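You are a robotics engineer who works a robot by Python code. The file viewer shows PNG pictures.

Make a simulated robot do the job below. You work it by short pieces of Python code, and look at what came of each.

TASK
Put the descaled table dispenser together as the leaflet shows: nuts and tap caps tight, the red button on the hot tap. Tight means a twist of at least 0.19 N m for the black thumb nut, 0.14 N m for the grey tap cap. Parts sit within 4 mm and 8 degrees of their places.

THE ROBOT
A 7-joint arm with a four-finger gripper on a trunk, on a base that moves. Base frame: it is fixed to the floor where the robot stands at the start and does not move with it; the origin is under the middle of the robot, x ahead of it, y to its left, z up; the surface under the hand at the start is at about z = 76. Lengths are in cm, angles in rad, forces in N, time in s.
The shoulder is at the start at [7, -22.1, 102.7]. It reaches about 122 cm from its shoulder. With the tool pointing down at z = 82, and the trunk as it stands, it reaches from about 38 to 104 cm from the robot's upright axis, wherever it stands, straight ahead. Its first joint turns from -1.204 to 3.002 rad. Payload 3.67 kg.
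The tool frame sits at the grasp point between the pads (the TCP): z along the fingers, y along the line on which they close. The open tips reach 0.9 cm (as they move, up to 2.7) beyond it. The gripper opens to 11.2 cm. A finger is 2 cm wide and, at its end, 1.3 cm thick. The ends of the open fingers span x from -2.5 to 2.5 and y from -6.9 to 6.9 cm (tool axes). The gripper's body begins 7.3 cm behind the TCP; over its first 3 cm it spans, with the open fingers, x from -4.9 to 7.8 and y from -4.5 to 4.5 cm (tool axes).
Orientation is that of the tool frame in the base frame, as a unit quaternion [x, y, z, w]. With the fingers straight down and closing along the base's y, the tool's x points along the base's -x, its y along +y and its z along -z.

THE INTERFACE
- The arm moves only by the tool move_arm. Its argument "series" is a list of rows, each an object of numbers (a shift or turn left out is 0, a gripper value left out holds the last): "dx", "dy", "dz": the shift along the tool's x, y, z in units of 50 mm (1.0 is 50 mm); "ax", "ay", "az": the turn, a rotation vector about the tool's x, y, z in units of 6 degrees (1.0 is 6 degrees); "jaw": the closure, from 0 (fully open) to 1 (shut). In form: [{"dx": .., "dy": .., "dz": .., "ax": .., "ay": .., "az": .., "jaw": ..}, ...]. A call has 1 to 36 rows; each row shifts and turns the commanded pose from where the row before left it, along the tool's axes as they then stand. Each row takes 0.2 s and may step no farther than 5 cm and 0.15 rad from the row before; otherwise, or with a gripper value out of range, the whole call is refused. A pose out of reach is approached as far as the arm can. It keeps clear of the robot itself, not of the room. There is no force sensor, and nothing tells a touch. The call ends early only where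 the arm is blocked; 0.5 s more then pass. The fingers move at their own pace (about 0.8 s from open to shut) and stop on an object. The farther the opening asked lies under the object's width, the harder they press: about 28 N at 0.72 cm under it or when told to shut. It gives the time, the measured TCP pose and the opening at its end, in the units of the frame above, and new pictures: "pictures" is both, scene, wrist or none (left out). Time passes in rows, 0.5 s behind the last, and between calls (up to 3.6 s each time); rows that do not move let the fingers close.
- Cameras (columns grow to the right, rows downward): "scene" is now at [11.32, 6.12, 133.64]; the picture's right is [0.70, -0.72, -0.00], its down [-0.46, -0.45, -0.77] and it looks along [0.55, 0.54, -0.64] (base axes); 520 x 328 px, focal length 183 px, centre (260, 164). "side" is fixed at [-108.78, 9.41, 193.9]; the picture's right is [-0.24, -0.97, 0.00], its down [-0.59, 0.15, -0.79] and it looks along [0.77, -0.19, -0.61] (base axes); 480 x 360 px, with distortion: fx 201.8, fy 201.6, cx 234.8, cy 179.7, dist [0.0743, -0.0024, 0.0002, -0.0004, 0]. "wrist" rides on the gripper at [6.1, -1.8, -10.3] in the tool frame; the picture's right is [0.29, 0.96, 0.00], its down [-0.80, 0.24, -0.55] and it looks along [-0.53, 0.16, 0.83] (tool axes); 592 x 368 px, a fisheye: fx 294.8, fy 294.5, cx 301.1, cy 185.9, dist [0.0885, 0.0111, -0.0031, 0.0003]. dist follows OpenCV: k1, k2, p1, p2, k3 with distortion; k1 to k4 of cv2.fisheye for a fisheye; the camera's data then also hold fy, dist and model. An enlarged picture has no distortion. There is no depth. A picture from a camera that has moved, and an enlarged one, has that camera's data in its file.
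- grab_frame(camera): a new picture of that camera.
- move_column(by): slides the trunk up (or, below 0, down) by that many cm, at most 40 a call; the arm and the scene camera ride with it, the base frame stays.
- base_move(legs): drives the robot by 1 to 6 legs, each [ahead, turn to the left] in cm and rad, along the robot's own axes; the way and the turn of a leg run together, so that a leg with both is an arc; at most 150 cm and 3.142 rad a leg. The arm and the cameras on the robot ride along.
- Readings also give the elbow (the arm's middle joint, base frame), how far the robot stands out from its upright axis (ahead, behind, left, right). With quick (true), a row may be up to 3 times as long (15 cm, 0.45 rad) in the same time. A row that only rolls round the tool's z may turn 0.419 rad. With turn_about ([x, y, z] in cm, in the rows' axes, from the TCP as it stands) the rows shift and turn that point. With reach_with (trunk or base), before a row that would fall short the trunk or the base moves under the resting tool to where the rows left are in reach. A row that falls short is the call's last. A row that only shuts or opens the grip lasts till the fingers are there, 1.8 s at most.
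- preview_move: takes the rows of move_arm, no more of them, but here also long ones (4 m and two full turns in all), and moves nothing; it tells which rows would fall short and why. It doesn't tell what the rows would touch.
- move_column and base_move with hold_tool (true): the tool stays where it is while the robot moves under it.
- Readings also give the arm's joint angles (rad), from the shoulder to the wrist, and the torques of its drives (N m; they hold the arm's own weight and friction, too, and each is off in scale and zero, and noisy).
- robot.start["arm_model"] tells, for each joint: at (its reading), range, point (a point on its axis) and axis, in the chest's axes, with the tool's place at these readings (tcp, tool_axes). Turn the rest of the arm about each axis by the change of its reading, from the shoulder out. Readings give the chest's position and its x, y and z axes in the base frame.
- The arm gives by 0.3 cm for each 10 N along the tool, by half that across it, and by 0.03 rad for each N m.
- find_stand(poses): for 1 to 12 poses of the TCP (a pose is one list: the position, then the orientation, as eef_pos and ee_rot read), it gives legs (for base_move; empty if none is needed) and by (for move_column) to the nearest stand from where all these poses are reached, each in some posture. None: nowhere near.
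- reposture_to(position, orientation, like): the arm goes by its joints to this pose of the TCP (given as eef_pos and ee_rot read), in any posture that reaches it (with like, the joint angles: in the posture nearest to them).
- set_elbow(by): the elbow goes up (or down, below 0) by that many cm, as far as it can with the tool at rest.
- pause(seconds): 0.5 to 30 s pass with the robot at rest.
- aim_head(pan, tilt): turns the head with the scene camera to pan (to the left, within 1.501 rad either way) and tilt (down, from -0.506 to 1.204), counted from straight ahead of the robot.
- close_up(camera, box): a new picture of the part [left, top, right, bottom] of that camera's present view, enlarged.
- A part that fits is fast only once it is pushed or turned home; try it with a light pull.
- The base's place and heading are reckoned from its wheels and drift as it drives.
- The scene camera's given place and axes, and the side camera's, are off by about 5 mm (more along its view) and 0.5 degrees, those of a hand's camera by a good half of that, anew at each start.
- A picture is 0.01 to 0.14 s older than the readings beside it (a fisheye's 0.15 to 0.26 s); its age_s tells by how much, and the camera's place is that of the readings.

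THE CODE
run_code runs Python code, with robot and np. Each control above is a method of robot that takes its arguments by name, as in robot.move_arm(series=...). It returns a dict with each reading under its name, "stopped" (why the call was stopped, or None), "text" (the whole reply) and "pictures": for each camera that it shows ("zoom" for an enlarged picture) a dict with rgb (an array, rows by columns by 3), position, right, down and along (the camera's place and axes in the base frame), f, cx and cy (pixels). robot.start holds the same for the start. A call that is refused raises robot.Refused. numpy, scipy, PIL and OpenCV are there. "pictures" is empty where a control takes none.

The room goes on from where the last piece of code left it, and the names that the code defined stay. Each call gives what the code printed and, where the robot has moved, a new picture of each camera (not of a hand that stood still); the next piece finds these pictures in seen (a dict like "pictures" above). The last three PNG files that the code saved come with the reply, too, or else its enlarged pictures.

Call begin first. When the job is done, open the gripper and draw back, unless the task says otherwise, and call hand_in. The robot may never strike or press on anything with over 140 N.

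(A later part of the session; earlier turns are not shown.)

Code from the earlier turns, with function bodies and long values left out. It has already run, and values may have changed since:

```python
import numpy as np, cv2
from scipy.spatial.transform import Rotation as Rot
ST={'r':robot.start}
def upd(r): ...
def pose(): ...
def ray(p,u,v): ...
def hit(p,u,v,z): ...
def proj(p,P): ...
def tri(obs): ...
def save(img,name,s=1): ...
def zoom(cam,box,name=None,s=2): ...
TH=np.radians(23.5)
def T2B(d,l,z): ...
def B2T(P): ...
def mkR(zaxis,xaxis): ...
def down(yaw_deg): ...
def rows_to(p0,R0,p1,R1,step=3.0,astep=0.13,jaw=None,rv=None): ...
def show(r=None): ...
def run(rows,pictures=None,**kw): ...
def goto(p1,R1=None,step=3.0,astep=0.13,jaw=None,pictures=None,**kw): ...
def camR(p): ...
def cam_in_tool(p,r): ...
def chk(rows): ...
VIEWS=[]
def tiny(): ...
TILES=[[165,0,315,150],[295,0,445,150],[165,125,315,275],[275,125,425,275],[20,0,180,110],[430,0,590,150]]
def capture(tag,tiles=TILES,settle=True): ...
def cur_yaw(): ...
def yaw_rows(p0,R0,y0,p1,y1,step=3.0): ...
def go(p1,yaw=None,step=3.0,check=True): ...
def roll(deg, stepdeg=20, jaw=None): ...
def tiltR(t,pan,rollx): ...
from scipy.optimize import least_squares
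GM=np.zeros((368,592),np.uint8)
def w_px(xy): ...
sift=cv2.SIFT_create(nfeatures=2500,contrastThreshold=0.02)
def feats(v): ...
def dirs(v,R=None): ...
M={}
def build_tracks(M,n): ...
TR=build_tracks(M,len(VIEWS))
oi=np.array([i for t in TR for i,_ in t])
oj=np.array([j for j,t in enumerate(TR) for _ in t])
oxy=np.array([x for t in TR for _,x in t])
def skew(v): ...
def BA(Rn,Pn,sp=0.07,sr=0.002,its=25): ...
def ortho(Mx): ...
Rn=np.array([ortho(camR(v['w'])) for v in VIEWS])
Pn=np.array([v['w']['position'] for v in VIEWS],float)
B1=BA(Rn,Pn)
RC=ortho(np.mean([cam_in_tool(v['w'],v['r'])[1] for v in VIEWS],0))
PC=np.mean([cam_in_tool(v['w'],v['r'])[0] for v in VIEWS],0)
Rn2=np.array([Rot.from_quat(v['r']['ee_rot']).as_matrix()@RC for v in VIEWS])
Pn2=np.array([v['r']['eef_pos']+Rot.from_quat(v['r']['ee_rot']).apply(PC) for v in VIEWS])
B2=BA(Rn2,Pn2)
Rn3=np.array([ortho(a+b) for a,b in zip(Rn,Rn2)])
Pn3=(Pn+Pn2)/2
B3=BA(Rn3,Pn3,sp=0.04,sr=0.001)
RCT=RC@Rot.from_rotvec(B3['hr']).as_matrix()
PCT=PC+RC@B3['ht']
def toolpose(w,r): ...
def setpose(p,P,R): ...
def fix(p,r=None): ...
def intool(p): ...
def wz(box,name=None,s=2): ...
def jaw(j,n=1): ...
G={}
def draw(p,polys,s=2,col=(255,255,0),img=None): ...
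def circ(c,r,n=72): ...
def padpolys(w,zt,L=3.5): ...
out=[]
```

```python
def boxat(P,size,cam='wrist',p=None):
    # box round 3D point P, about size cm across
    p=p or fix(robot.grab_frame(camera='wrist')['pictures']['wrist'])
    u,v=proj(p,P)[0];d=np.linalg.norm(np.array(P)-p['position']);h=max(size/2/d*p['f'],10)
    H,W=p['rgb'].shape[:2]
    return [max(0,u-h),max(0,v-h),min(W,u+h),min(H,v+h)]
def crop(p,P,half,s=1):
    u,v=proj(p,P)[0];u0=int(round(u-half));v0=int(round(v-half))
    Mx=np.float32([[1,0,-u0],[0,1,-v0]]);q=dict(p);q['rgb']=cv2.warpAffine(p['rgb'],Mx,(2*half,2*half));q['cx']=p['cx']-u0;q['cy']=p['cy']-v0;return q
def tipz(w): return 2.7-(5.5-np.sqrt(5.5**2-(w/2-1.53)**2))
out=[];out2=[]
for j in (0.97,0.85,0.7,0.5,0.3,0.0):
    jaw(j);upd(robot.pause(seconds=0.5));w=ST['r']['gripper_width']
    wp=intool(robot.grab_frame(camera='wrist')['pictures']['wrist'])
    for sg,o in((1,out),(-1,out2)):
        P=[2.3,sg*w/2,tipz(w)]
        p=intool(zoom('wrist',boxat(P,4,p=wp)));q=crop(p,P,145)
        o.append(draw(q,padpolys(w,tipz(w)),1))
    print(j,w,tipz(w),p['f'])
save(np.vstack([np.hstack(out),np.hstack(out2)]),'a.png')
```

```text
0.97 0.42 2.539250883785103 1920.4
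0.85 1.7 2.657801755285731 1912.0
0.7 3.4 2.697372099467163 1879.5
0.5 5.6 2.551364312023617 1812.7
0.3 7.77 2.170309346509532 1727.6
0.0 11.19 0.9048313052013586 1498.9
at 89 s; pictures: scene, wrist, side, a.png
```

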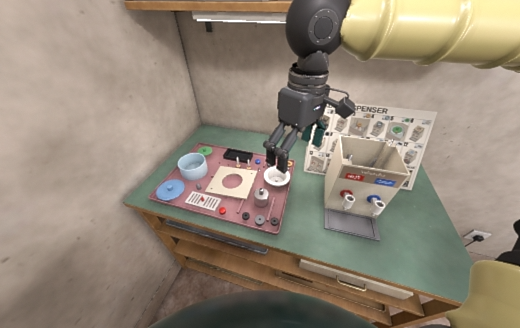

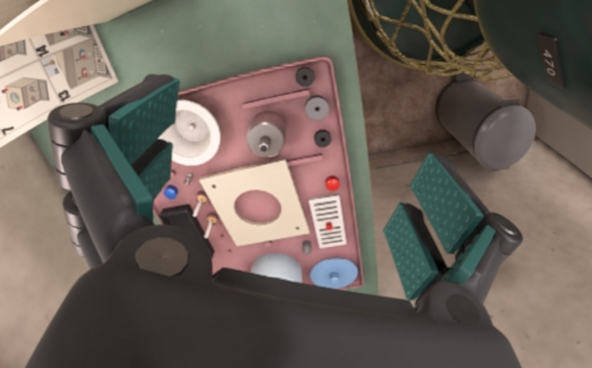

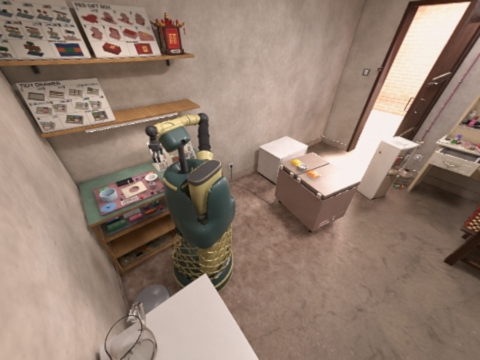

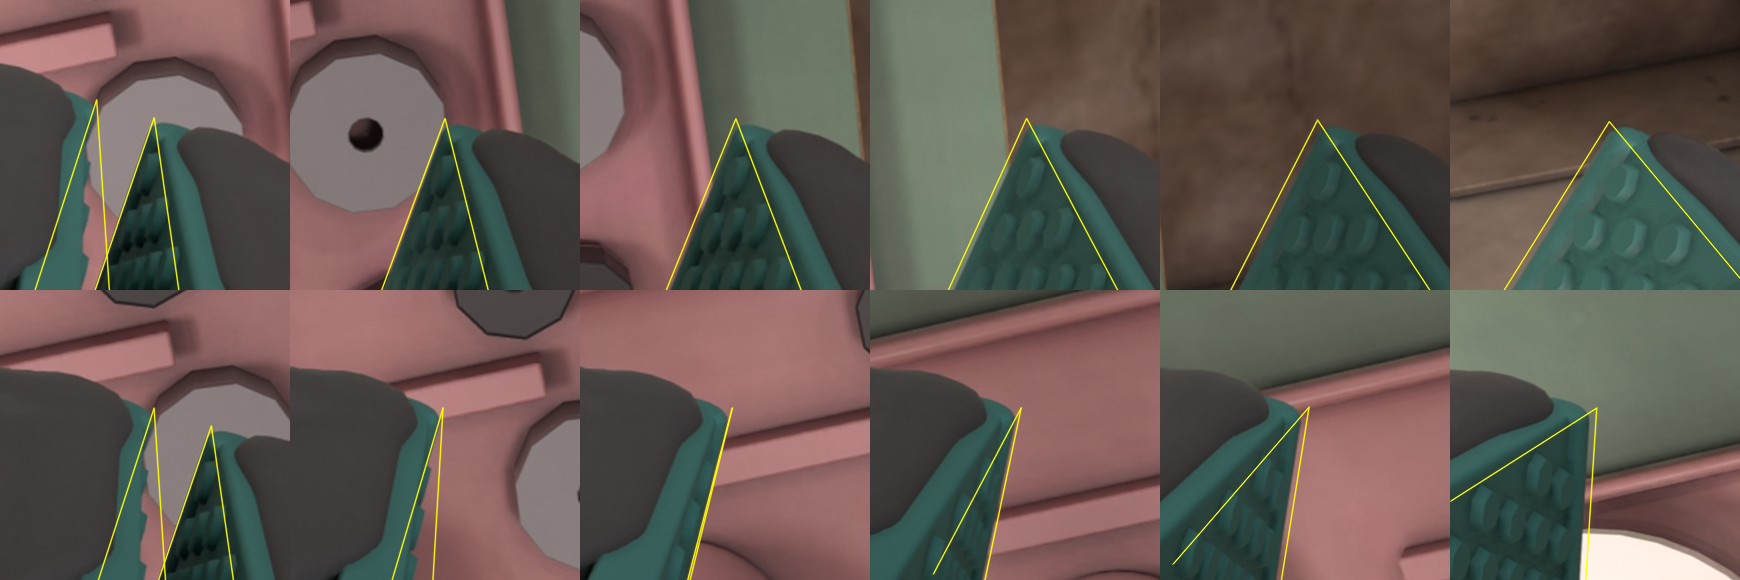

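```python
RB=Rot.from_rotvec([0,0,-TH]); RBm=RB.as_matrix()
def toT(p):
    q=dict(p)
    for k in('position','right','down','along'): q[k]=RBm@np.array(p[k],float)
    if 'tp' in p: q['tp']=RBm@p['tp'];q['tR']=RBm@p['tR']
    return q
def pose():
    r=ST['r']; return RB.apply(r['eef_pos']), RB*Rot.from_quat(r['ee_rot'])
def down(yaw):
    a=np.radians(yaw); return mkR([0,0,-1],[-np.cos(a),-np.sin(a),0])
def cur_yaw():
    p,R=pose(); x=-R.apply([1,0,0]); y=np.degrees(np.arctan2(x[1],x[0]))
    est=85-np.degrees(ST['r']['joint angles'][6])
    return y+360*np.round((est-y)/360)
def fix(p,r=None):
    r=r or ST['r'];P,R=toolpose(p,r);q=setpose(p,P+R@PCT,R@RCT);q['tp']=P;q['tR']=R;return toT(q)
def show(r=None):
    r=r or ST['r']; p,R=pose()
    print('t',r['time'],'T',p,'yaw %.1f'%cur_yaw(),'z',R.apply([0,0,1]),'w',r['gripper_width'],'q',np.array(r['joint angles']),'stop',r['stopped'])
del T2B,B2T
for v in VIEWS:
    v['zf']=[toT(z) for z in v['zf']]; v['wf']=toT(v['wf'])
def rect(p,c,half,res=0.03):
    # top view, up = +depth, left = +lateral
    hx,hy=(half,half) if np.isscalar(half) else half
    xs=c[0]+hx-(np.arange(int(2*hx/res))+.5)*res; ys=c[1]+hy-(np.arange(int(2*hy/res))+.5)*res
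    X,Y=np.meshgrid(xs,ys,indexing='ij');uv=proj(p,np.c_[X.ravel(),Y.ravel(),np.full(X.size,c[2])]).reshape(X.shape+(2,)).astype(np.float32)-0.5
    return cv2.remap(p['rgb'],uv[...,0],uv[...,1],cv2.INTER_CUBIC)
def grid(im,c,half,res,step=5):
    hx,hy=(half,half) if np.isscalar(half) else half
    im=im.copy()
    for x in np.arange(np.ceil((c[0]-hx)/step)*step,c[0]+hx,step):
        v=int((c[0]+hx-x)/res);im[v,::3]=(0,255,255);cv2.putText(im,'%g'%x,(2,v-2),0,0.45,(255,255,0),1)
    for y in np.arange(np.ceil((c[1]-hy)/step)*step,c[1]+hy,step):
        u=min(int((c[1]+hy-y)/res),im.shape[1]-1);im[::3,u]=(0,255,255);cv2.putText(im,'%g'%y,(u+2,12),0,0.45,(255,255,0),1)
    return im
# new survey views, camera looking steeply down on the tray
def survey(tag,P,yaw,tiles=TILES):
    go(P,yaw);v=capture(tag,tiles);v['zf']=[fix(z) for z in v['z']];v['wf']=fix(v['w']);return v
v=survey('S0',[58,33,110],0);show()
p=wz([150,0,440,270]);c=[66,40,77];save(grid(rect(p,c,(21,28),0.04),c,(21,28),0.04),'a.png')
```

```text
t 92.2 T [ 58.053  32.998 110.11 ] yaw -0.1 z [ 0.004 -0.003 -1.   ] w 11.19 q [ 2.351  0.449  1.309  1.944 -0.887 -1.445  1.726] stop None
Traceback (most recent call last):
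  File "code24", line 42, in <module>
    p=wz([150,0,440,270]);c=[66,40,77];save(grid(rect(p,c,(21,28),0.04),c,(21,28),0.04),'a.png')
                                            ~~~~^^^^^^^^^^^^^^^^^^^^^^^^^^^^^^^^^^^^^^^
  File "code24", line 34, in grid
    v=int((c[0]+hx-x)/res);im[v,::3]=(0,255,255);cv2.putText(im,'%g'%x,(2,v-2),0,0.45,(255,255,0),1)
                           ~~^^^^^^^
IndexError: index 1050 is out of bounds for axis 0 with size 1050
at 92 s; pictures: scene, wrist, side, 296_zoom.png, 297_zoom.png, 298_zoom.png
```

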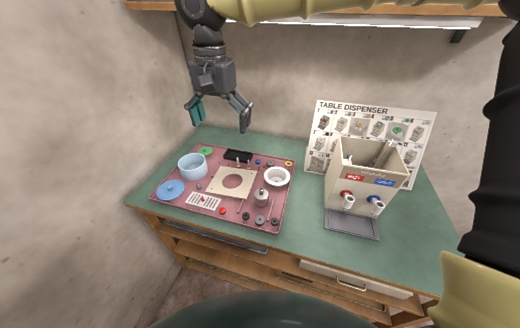

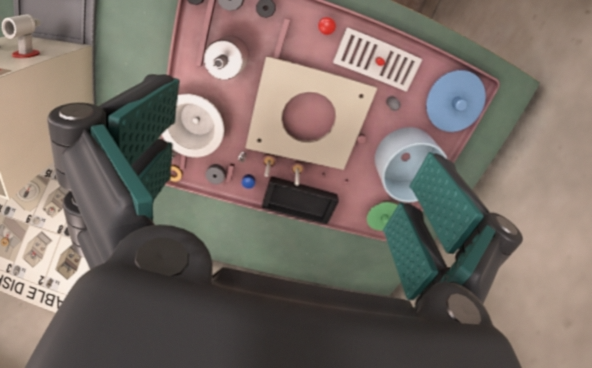

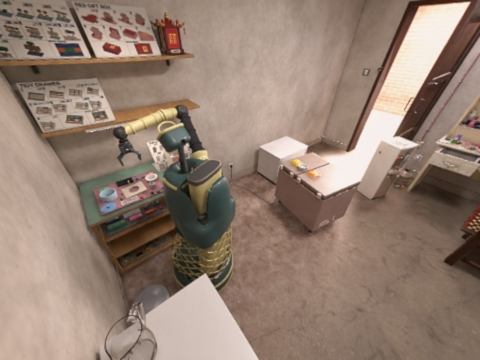

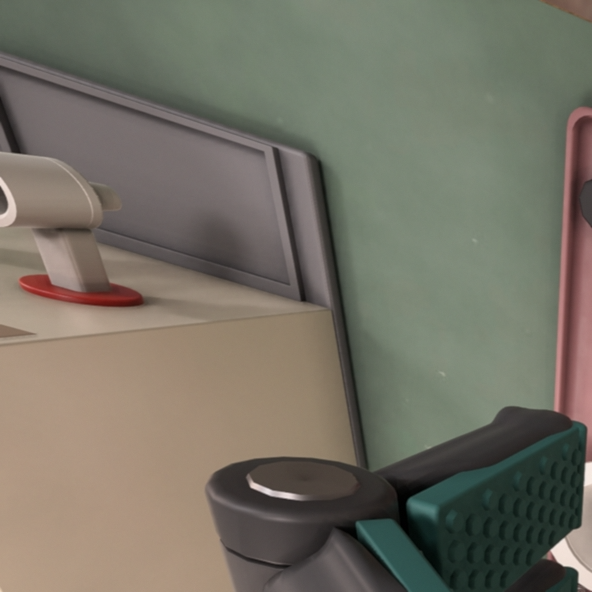

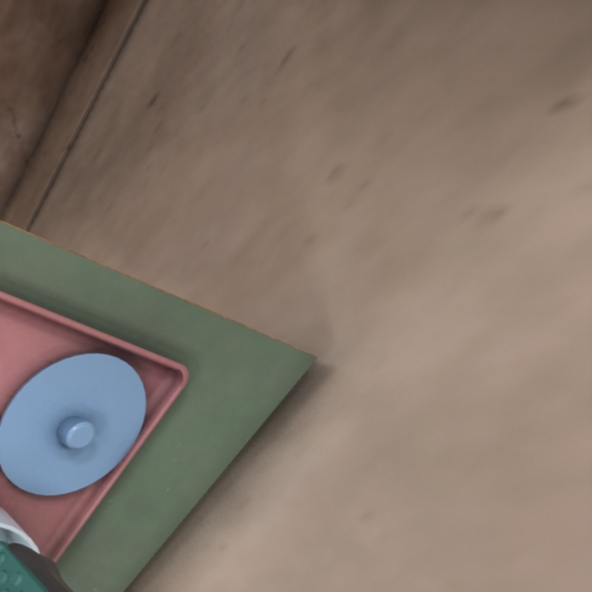

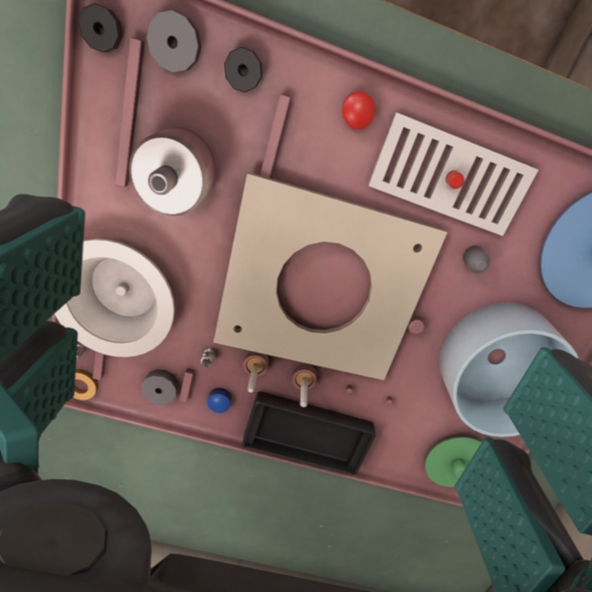

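```python
def grid(im,c,half,res,step=5):
    hx,hy=(half,half) if np.isscalar(half) else half
    im=im.copy()
    for x in np.arange(np.ceil((c[0]-hx)/step)*step,c[0]+hx,step):
        v=min(int((c[0]+hx-x)/res),im.shape[0]-1);im[v,::3]=(0,255,255);cv2.putText(im,'%g'%x,(2,v-2),0,0.45,(255,255,0),1)
    for y in np.arange(np.ceil((c[1]-hy)/step)*step,c[1]+hy,step):
        u=min(int((c[1]+hy-y)/res),im.shape[1]-1);im[::3,u]=(0,255,255);cv2.putText(im,'%g'%y,(u+2,12),0,0.45,(255,255,0),1)
    return im
def mosaic(zs,c,half,res):
    acc=0;ws=0
    for z in zs:
        q=dict(z);H,W=z['rgb'].shape[:2];yy,xx=np.mgrid[:H,:W]
        wgt=np.minimum(np.minimum(xx,W-1-xx),np.minimum(yy,H-1-yy)).astype(np.float32)**2*z['f']**2/1e6
        q['rgb']=np.dstack([z['rgb'].astype(np.float32),wgt]);m=rect(q,c,half,res);w_=np.maximum(m[...,3:],0);acc=acc+m[...,:3]*w_;ws=ws+w_
    return np.clip(acc/(ws+1e-6),0,255).astype(np.uint8)
c=[66,40,77];save(grid(mosaic(VIEWS[-1]['zf'],c,(21,28),0.045),c,(21,28),0.045),'a.png')
# scene camera: match to wrist features
XT=B3['X']@RBm.T
good=np.ones(len(XT),bool);good[oj[B3['en']>0.001]]=False
from scipy.spatial import cKDTree
DS=[];DX=[]
for i,v in enumerate(VIEWS[:17]):
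    sel=(oi==i)&good[oj];d,k=cKDTree(v['xy']+0.0005).query(oxy[sel]);DS.append(v['d'][k]);DX.append(XT[oj[sel]])
DS=np.vstack(DS);DX=np.vstack(DX)
def scene_cal(boxes):
    O=[];X=[]
    for b in boxes:
        z=toT(zoom('scene',b));k,d=sift.detectAndCompute(cv2.cvtColor(z['rgb'],cv2.COLOR_RGB2GRAY),None);d=np.sqrt(d/d.sum(1,keepdims=True)).astype(np.float32)
        uv=np.array([q.pt for q in k])+0.25;tr=cKDTree(proj(z,DX))
        for a in range(len(k)):
            c_=tr.query_ball_point(uv[a],30)
            if not c_: continue
            dd=np.linalg.norm(DS[c_]-d[a],axis=1);m=np.argmin(dd)
            if dd[m]<0.33: O.append((uv[a]-[z['cx'],z['cy']])/z['f']);X.append(DX[c_[m]])
    O=np.array(O);X=np.array(X);R0=ortho(camR(z));P0=z['position']
    def f(x):
        c=(X-P0-x[3:])@(R0@Rot.from_rotvec(x[:3]).as_matrix());return (c[:,:2]/c[:,2:]-O).ravel()*1000
    x=np.zeros(6)
    for fs in(10,3,0.7): x=least_squares(f,x,loss='cauchy',f_scale=fs).x
    e=np.linalg.norm(f(x).reshape(-1,2),axis=1);print(len(O),(e<1).sum(),np.median(e),x,'tray inl',((e<1)&(X[:,2]<80)&(X[:,1]>15)).sum())
    return P0+x[3:],R0@Rot.from_rotvec(x[:3]).as_matrix(),z
SP,SR,z=scene_cal([[305,95,375,140],[365,100,440,150],[300,130,365,180],[380,140,440,195],[165,180,235,225],[220,185,290,230],[220,145,295,190],[325,165,400,215]])
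def sz(P,size=20,name=None,s=2):
    p=setpose(dict(f=183.3,cx=260.,cy=164.),SP,SR);u,v=proj(p,P)[0];h=size/2/np.linalg.norm(np.array(P)-SP)*183.3*1.15
    q=setpose(zoom('scene',[max(0,u-h),max(0,v-h*0.63),min(520,u+h),min(328,v+h*0.63)]),SP,SR)
    if name: save(q['rgb'],name,s)
    return q
print(SP,z['position'])
```

```text
589 511 0.3302766010663572 [ 0.012  0.    -0.003  0.151  0.072 -0.365] tray inl 3
[ 21.286  13.094 132.815] [ 21.136  13.022 133.18 ]
at 92 s; pictures: a.png
```

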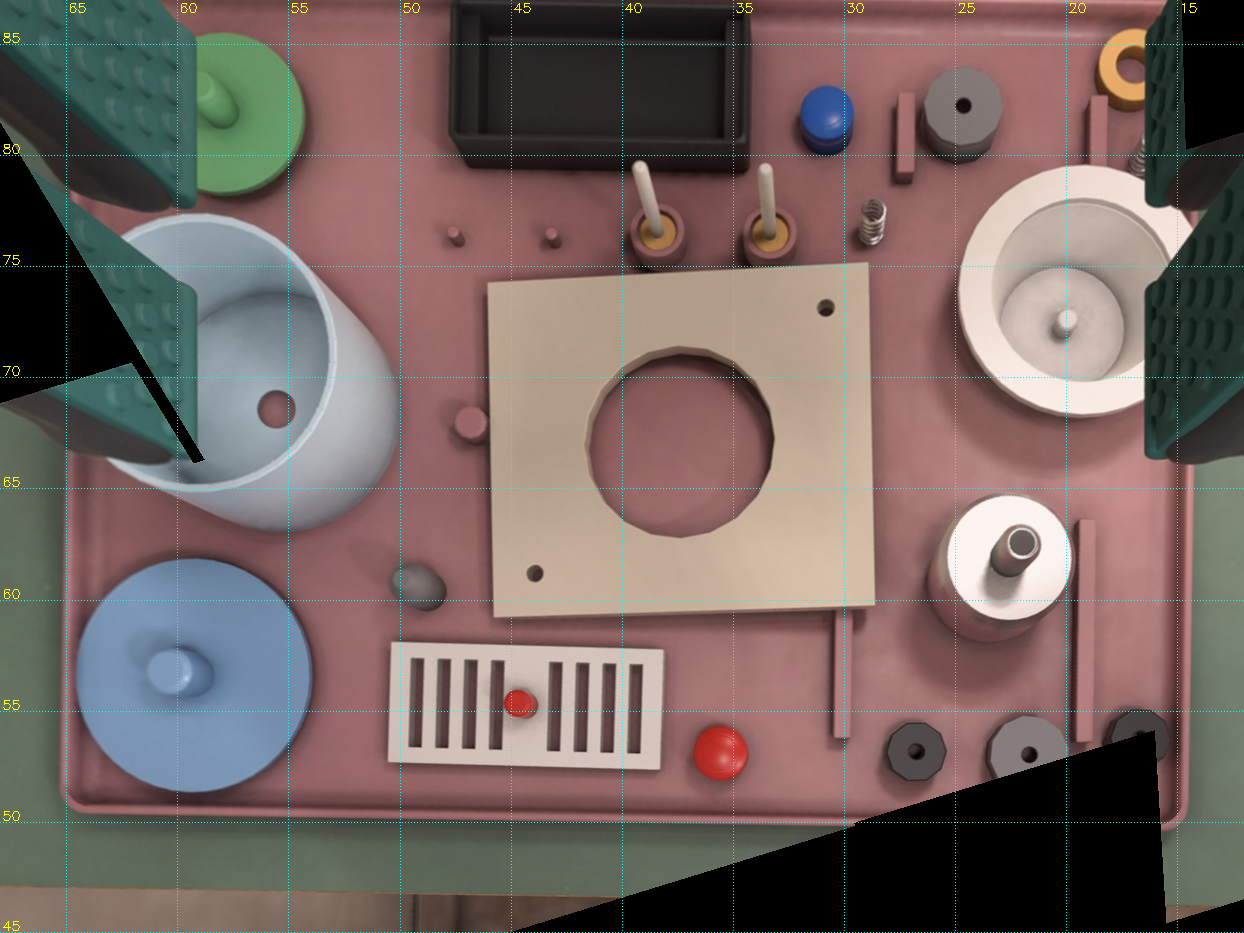

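```python
a=sz([57,23,78],18);b=sz([78,22,78],20);c_=sz([78,38,78],20);d=sz([62,40,77],24);e=sz([74,56,79],26);f=sz([56,52,78],26)
save(np.vstack([np.hstack([a['rgb'],b['rgb']]),np.hstack([c_['rgb'],d['rgb']]),np.hstack([e['rgb'],f['rgb']])]),'a.png',1.5)
```

```text
at 92 s; pictures: a.png
```

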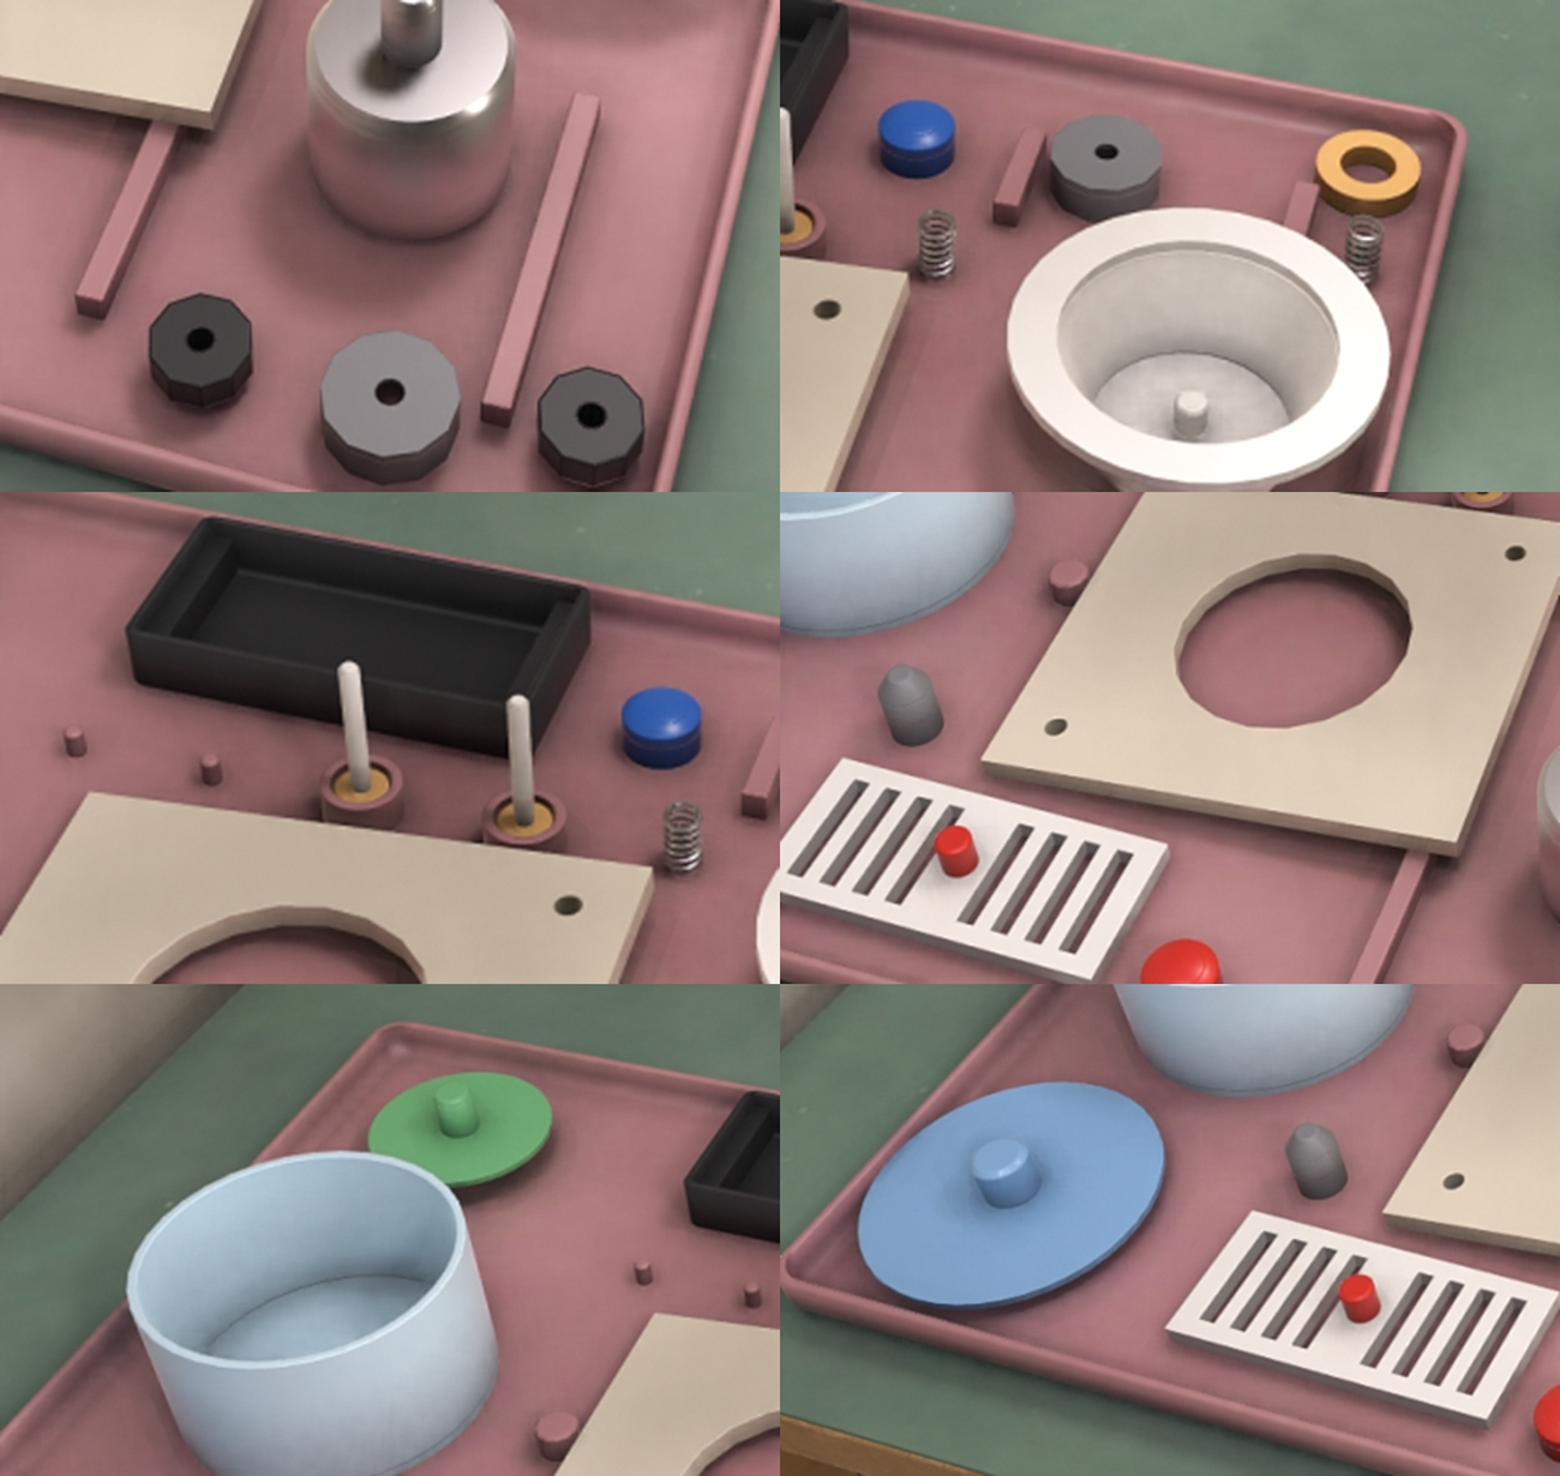

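```python
from scipy.ndimage import map_coordinates, gaussian_filter1d
def rays(p,uv):
    uv=np.atleast_2d(uv);d=((uv[:,0]-p['cx'])/p['f'])[:,None]*p['right']+((uv[:,1]-p['cy'])/p['f'])[:,None]*p['down']+p['along'];return d
def hits(p,uv,z):
    d=rays(p,uv);return p['position']+d*((z-p['position'][2])/d[:,2])[:,None]
def edges(p,P,Pn,search,minG=3,mask=True,pol=0):
    # P points on the model curve, Pn the same points shifted outward
    H,W=p['rgb'].shape[:2];uv=proj(p,P);t=np.gradient(uv,axis=0);n=np.c_[-t[:,1],t[:,0]];n/=np.linalg.norm(n,axis=1,keepdims=True)+1e-9
    n*=np.sign(np.einsum('ij,ij->i',n,proj(p,Pn)-uv))[:,None]
    dep=(P-p['position'])@p['along'];S=max(2.0,search*p['f']/np.median(dep));s=np.arange(-S-3,S+3.01,0.5)
    q=uv[:,None]+n[:,None]*s[None,:,None];tt=np.c_[-n[:,1],n[:,0]]
    ok=(q[...,0].min(1)>1)&(q[...,0].max(1)<W-1)&(q[...,1].min(1)>1)&(q[...,1].max(1)<H-1)&(dep>1)
    if mask and p.get('open',False):
        px=np.clip(np.round(w_px((uv-[p['cx'],p['cy']])/p['f'])).astype(int),0,[591,367]);ok&=GM[px[:,1],px[:,0]]==0
    im=p['rgb'].astype(np.float32)
    v=np.mean([np.stack([map_coordinates(im[...,k],[q[...,1]+o*tt[:,1:]-.5,q[...,0]+o*tt[:,:1]-.5],order=1,mode='nearest') for k in range(3)],-1) for o in(-1.5,0,1.5)],0)
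    gv=gaussian_filter1d(v,2,axis=1,order=1)*2;g=np.linalg.norm(gv,axis=2)
    if pol: g=g*(gv.sum(2)*pol>0)
    gw=g*np.exp(-0.5*(s/S/1.0)**2)*(np.abs(s)<=S);pk=np.zeros_like(g,bool);pk[:,1:-1]=(g[:,1:-1]>=g[:,:-2])&(g[:,1:-1]>=g[:,2:]);gw=gw*pk
    k=np.clip(gw.argmax(1),1,len(s)-2);i=np.arange(len(k));a,b,c=g[i,k-1],g[i,k],g[i,k+1]
    off=s[k]+0.25*np.clip((a-c)/(a-2*b+c-1e-9),-2,2);ok&=(b>minG)&(gw.max(1)>0)
    return (uv+n*off[:,None]),ok
def fitcirc(pics,c,r,fixz=False,fixr=False,search=(0.3,0.12,0.05),side=None,pol=0,minG=3,vis=None,verbose=True,name=''):
    x=np.r_[c,r].astype(float);free=[0,1]+([] if fixz else [2])+([] if fixr else [3])
    for S in search:
        E=[]
        for p in pics:
            P=circ(x[:3],x[3],90)[:-1];uv,ok=edges(p,P,x[:3]+(P-x[:3])*1.05,S,minG,pol=pol)
            if side:
                t=p['position'][:2]-x[:2];cs=(P[:,:2]-x[:2])@t/np.linalg.norm(t)/x[3]
                ok&=(cs>-0.05) if side=='near' else (cs<0.05)
            if vis: ok&=vis(p,P)
            if ok.sum()>6: E.append((p,uv[ok]))
        def f(y):
            xx=x.copy();xx[free]=y
            return np.concatenate([np.linalg.norm(hits(p,uv,xx[2])[:,:2]-xx[:2],axis=1)-xx[3] for p,uv in E])
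        s=least_squares(f,x[free],loss='cauchy',f_scale=max(S/4,0.015));x[free]=s.x
    e=f(x[free])
    if verbose: print(name,'c',x[:3],'r %.3f'%x[3],'n',len(E),len(e),'inl %.2f'%(np.abs(e)<0.03).mean())
    return x
def best(P,tags=None,maxn=12,margin=30):
    out=[]
    for v in VIEWS:
        if tags and not any(v['tag'].startswith(t) for t in tags): continue
        u=proj(v['wf'],P)[0]
        if not(0<u[0]<591 and 0<u[1]<367) or (v['r']['gripper_width']>11 and GM[int(u[1]),int(u[0])]): continue
        sc_=[]
        for z in v['zf']:
            q=proj(z,P)[0];sc_.append(min(q[0],q[1],592-q[0],592-q[1]))
        k=int(np.argmax(sc_))
        if sc_[k]>margin: z=v['zf'][k];z['open']=v['r']['gripper_width']>11;z['tag']=v['tag'];out.append(z)
    return out[:maxn]
def panel(pics,P,size,polys,px=300,cols=5,name='a.png'):
    ims=[]
    for p in pics:
        d=(np.array(P)-p['position'])@p['along'];h=max(8,int(size/2*p['f']/d));q=crop(p,P,h);im=draw(q,polys,px/(2*h));im=cv2.resize(im,(px,px))
        cv2.putText(im,p.get('tag',''),(3,14),0,0.5,(0,255,255),1);ims.append(im)
    cols=min(cols,len(ims));ims+=[ims[0]*0]*(-len(ims)%cols)
    im=np.vstack([np.hstack(ims[k:k+cols]) for k in range(0,len(ims),cols)])
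    if name: save(im,name)
    return im
def C(x): return circ(x[:3],x[3])
ps=best([60.3,23.7,82],['A','S'])
panel(ps,[60.3,23.7,81],10,[circ([60.3,23.7,82],2.5),circ([60.3,23.7,85],0.6),circ([60.3,23.7,76.4],3)])
ps2=best([72,-8,88],['L']);panel(ps2,[72,-8,88],26,[circ([72,-8,85],3)],400,4,'b.png')
```

```text
at 92 s; pictures: a.png, b.png
```

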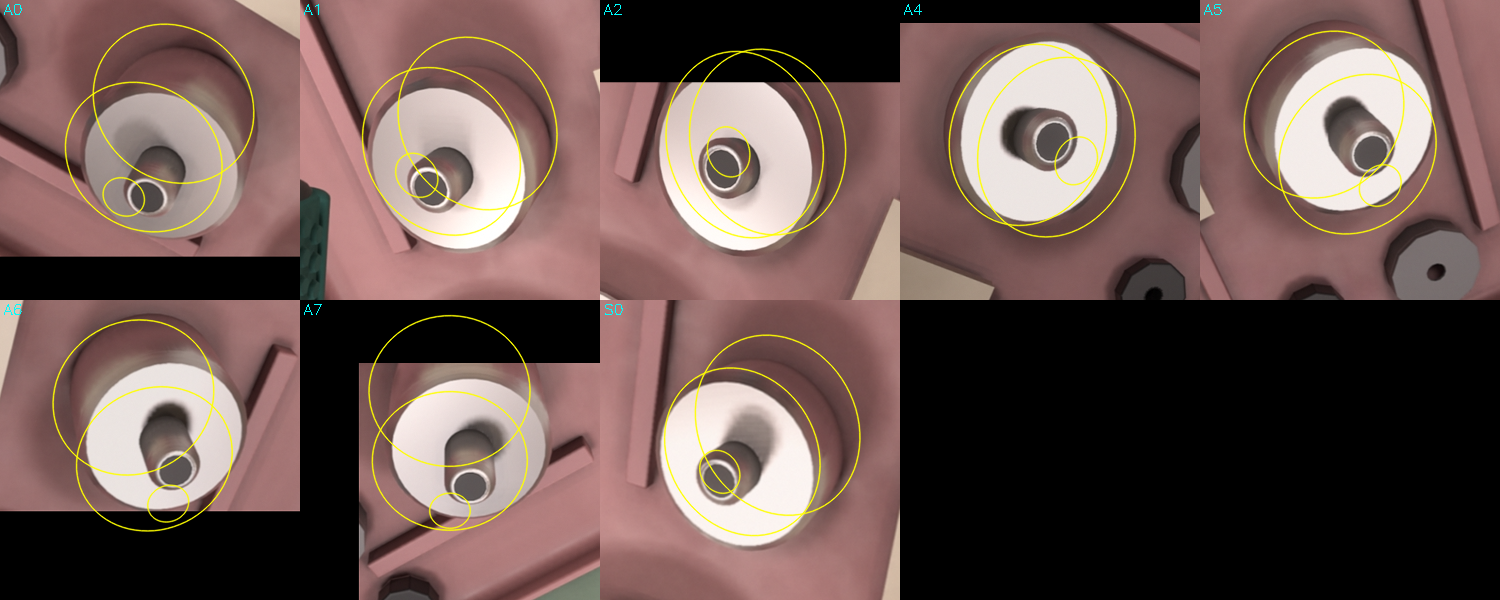

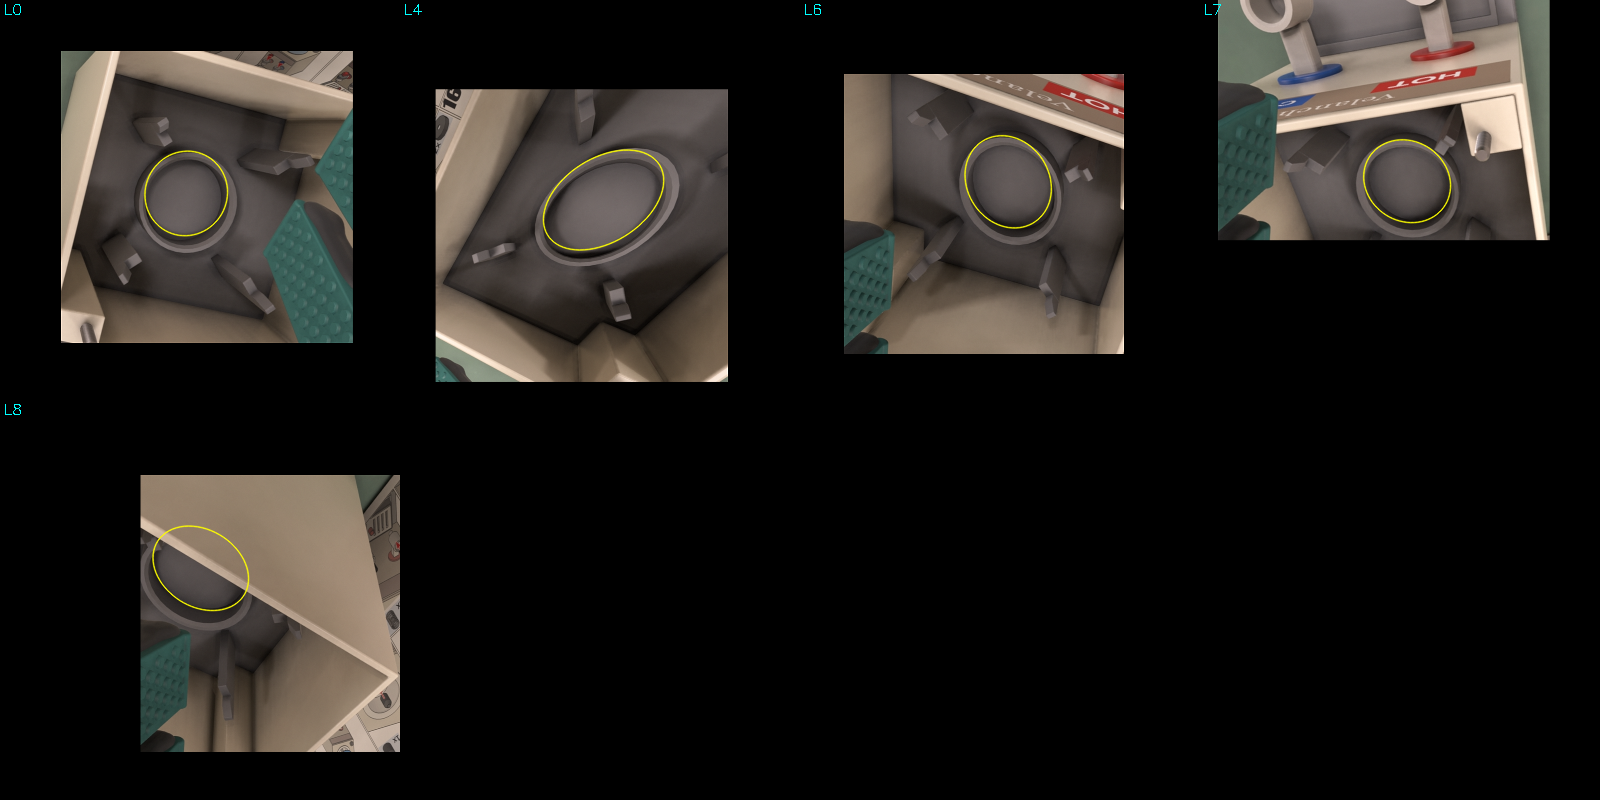

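```python
PAN={}
def panel(pics,P,size,polys=(),px=300,cols=5,name='a.png'):
    ims=[];cams=[]
    for p in pics:
        d=(np.array(P)-p['position'])@p['along'];h=max(8,int(size/2*p['f']/d));q=crop(p,P,h);s=px/(2*h)
        q['rgb']=cv2.resize(q['rgb'],(px,px),interpolation=cv2.INTER_CUBIC);q['f']*=s;q['cx']*=s;q['cy']*=s;cams.append(q)
        im=draw(q,polys,1);cv2.putText(im,p.get('tag',''),(3,14),0,0.5,(0,255,255),1);ims.append(im)
    cols=min(cols,len(ims));ims+=[ims[0]*0]*(-len(ims)%cols)
    im=np.vstack([np.hstack(ims[k:k+cols]) for k in range(0,len(ims),cols)])
    PAN[name]=(cams,px,cols)
    if name: save(im,name)
    return im
def pcell(u,v,name='a.png'):
    cams,px,cols=PAN[name];return cams[int(v//px)*cols+int(u//px)],u%px,v%px
def ptri(pts,name='a.png'):
    X,e=tri([pcell(u,v,name) for u,v in pts]);print('tri',X,e);return X
def phit(u,v,z,name='a.png'): return hit(*pcell(u,v,name),z)
ps=best([60.3,23.7,82],['A','S']);panel(ps,[60.3,23.7,81],10)
X=ptri([(147,196),(427,188),(722,165),(1052,142),(1371,153),(175,468),(470,486),(717,478)])
neck=fitcirc(ps,X,0.45,search=(0.12,0.05,0.03),pol=1,name='neck bore')
top=fitcirc(ps,neck[:3]-[0,0,2.2],2.4,pol=-1,name='top disc')
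ps2=best([72,-8,88],['L'])[:4]
seat=fitcirc(ps2,[71.7,-8,84.5],3.1,pol=1,search=(0.4,0.2,0.08),minG=1.5,name='seat in')
seat2=fitcirc(ps2,seat[:3],3.6,pol=-1,search=(0.3,0.15,0.08),minG=1.5,name='seat out')
panel(ps,[60.3,23.7,81],10,[C(neck),C(top)]);panel(ps2,seat[:3],12,[C(seat),C(seat2)],400,4,'b.png');
```

```text
tri [60.858 23.427 83.626] [0.013 0.065 0.031 0.08  0.042 0.062 0.007 0.086]
neck bore c [60.898 23.492 83.804] r 0.489 n 8 720 inl 0.89
top disc c [60.898 23.495 81.398] r 2.507 n 8 695 inl 0.92
seat in c [71.486 -7.73  86.077] r 2.984 n 4 171 inl 0.50
seat out c [71.6   -7.415 87.733] r 3.298 n 4 357 inl 1.00
at 92 s; pictures: a.png, b.png
```

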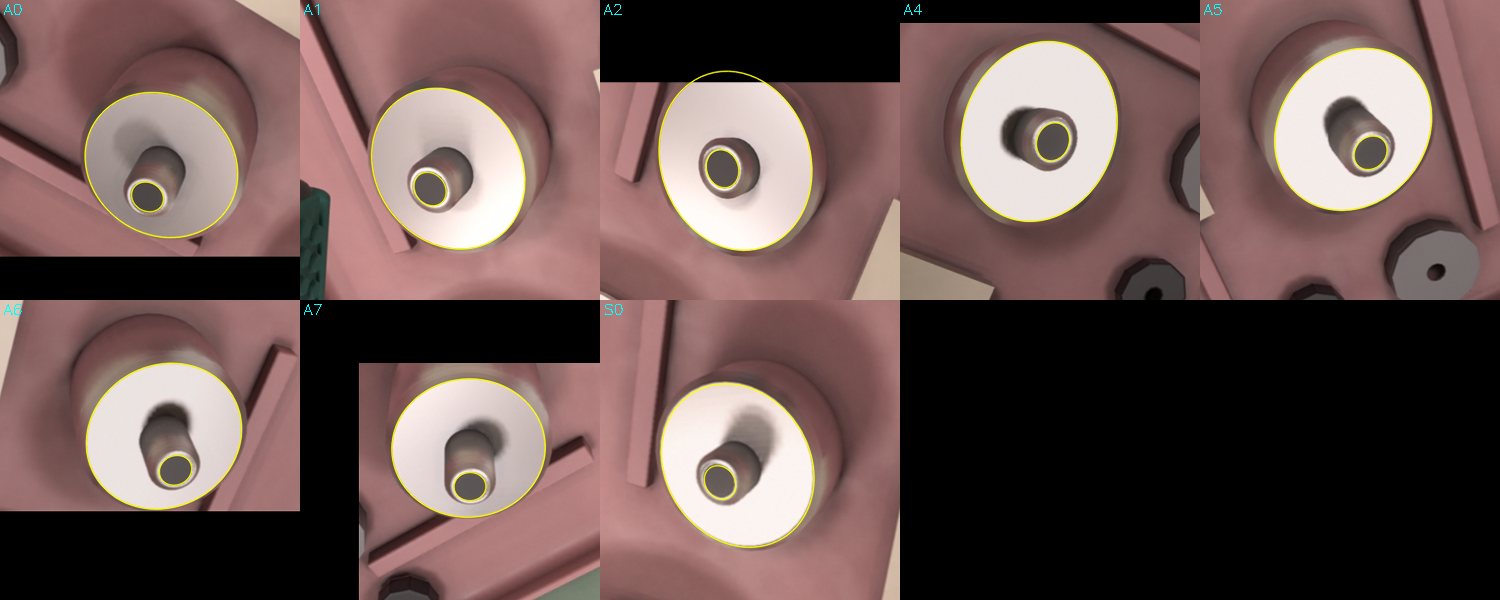

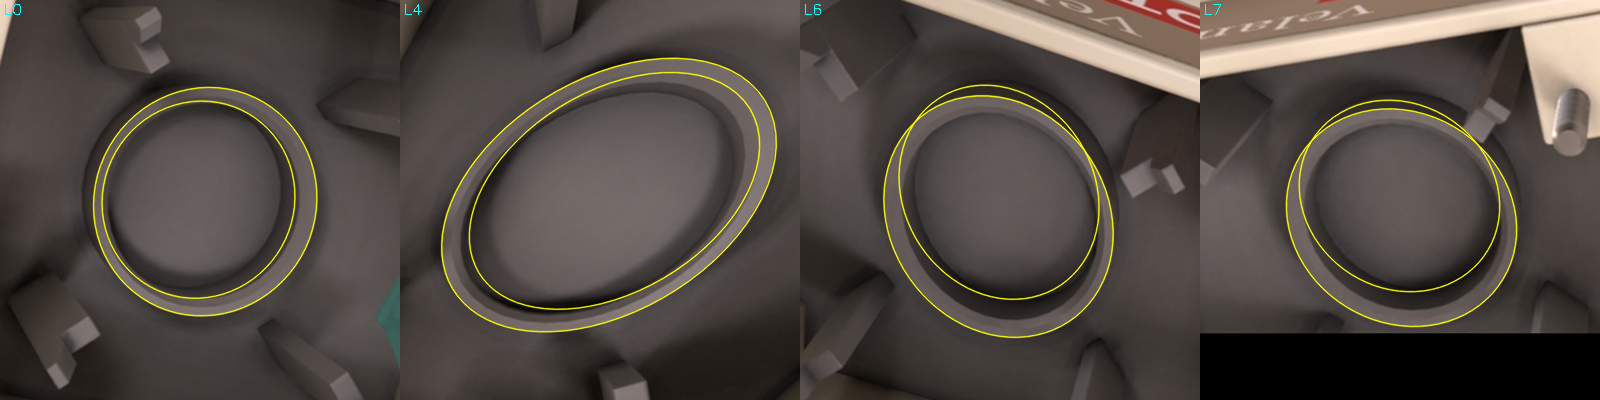

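```python
SH={}
def shots(targets,tag='',settle=True):
    if settle: upd(robot.pause(seconds=0.5))
    w=fix(robot.grab_frame(camera='wrist')['pictures']['wrist']);op=ST['r']['gripper_width']>11;out={}
    for n,(P,size) in targets.items():
        u,v=proj(w,P)[0]
        if not(3<u<589 and 3<v<365) or (op and GM[int(v),int(u)]): continue
        z=fix(zoom('wrist',boxat(P,size,p=w)));z['open']=op;z['tag']=tag;SH.setdefault(n,[]).append(z);out[n]=z
    return out
HT=dict(house=([71.6,-7.4,93],24),seat=([71.6,-7.4,88],15),studF=([66,-1,97],7),studB=([77.5,-14,97],7),tapH=([61,-3.5,87],8),tapC=([61,-11.5,87],8),bay=([60,-7.5,77],22))
for i,(P,y) in enumerate([([64,-6,110],0),([70,-14,108],70),([72,-10,108],130),([68,-7,108],180),([64,-4,108],200),([56,-6,108],10)]):
    go(P,y);o=shots(HT,'H%d'%i);show();print(list(o))
panel(SH['house'],[71.6,-7.4,93],24,px=560,cols=3);
```

```text
t 95.9 T [ 64.203  -6.075 109.85 ] yaw 0.0 z [-0.004  0.001 -1.   ] w 11.19 q [ 2.527  1.264  1.206  2.227 -1.005 -1.838  1.358] stop None
['house', 'seat', 'studF', 'studB', 'tapH', 'tapC', 'bay']
t 98.8 T [ 69.774 -13.851 108.05 ] yaw 70.1 z [ 0.002  0.001 -1.   ] w 11.19 q [ 2.456  1.393  1.237  2.133 -1.141 -1.939 -0.059] stop None
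['house', 'seat', 'studF', 'studB', 'tapH', 'tapC', 'bay']
t 101.5 T [ 72.144  -9.931 108.02 ] yaw 130.2 z [ 0.001  0.004 -1.   ] w 11.19 q [ 2.351  1.314  1.297  2.096 -1.152 -1.883 -1.082] stop None
['house', 'seat', 'studF', 'studB', 'tapH', 'tapC', 'bay']
t 103.9 T [ 67.878  -7.127 107.89 ] yaw 180.0 z [ 0.004 -0.003 -1.   ] w 11.19 q [ 2.325  1.29   1.363  2.18  -1.098 -1.874 -1.831] stop None
['house', 'seat', 'studF', 'studB', 'tapH', 'tapC', 'bay']
t 105.4 T [ 64.068  -4.053 107.94 ] yaw 199.8 z [ 0.002 -0.006 -1.   ] w 11.19 q [ 2.304  1.246  1.421  2.248 -1.042 -1.848 -2.061] stop None
['house', 'seat', 'studF', 'studB', 'tapH', 'tapC', 'bay']
t 111.7 T [ 56.047  -5.898 107.99 ] yaw 10.2 z [-0.005  0.009 -1.   ] w 11.19 q [ 2.646  1.304  1.164  2.398 -0.913 -1.794  1.306] stop None
['house', 'seat', 'studF', 'tapH', 'tapC', 'bay']
at 112 s; pictures: scene, wrist, side, a.png
```

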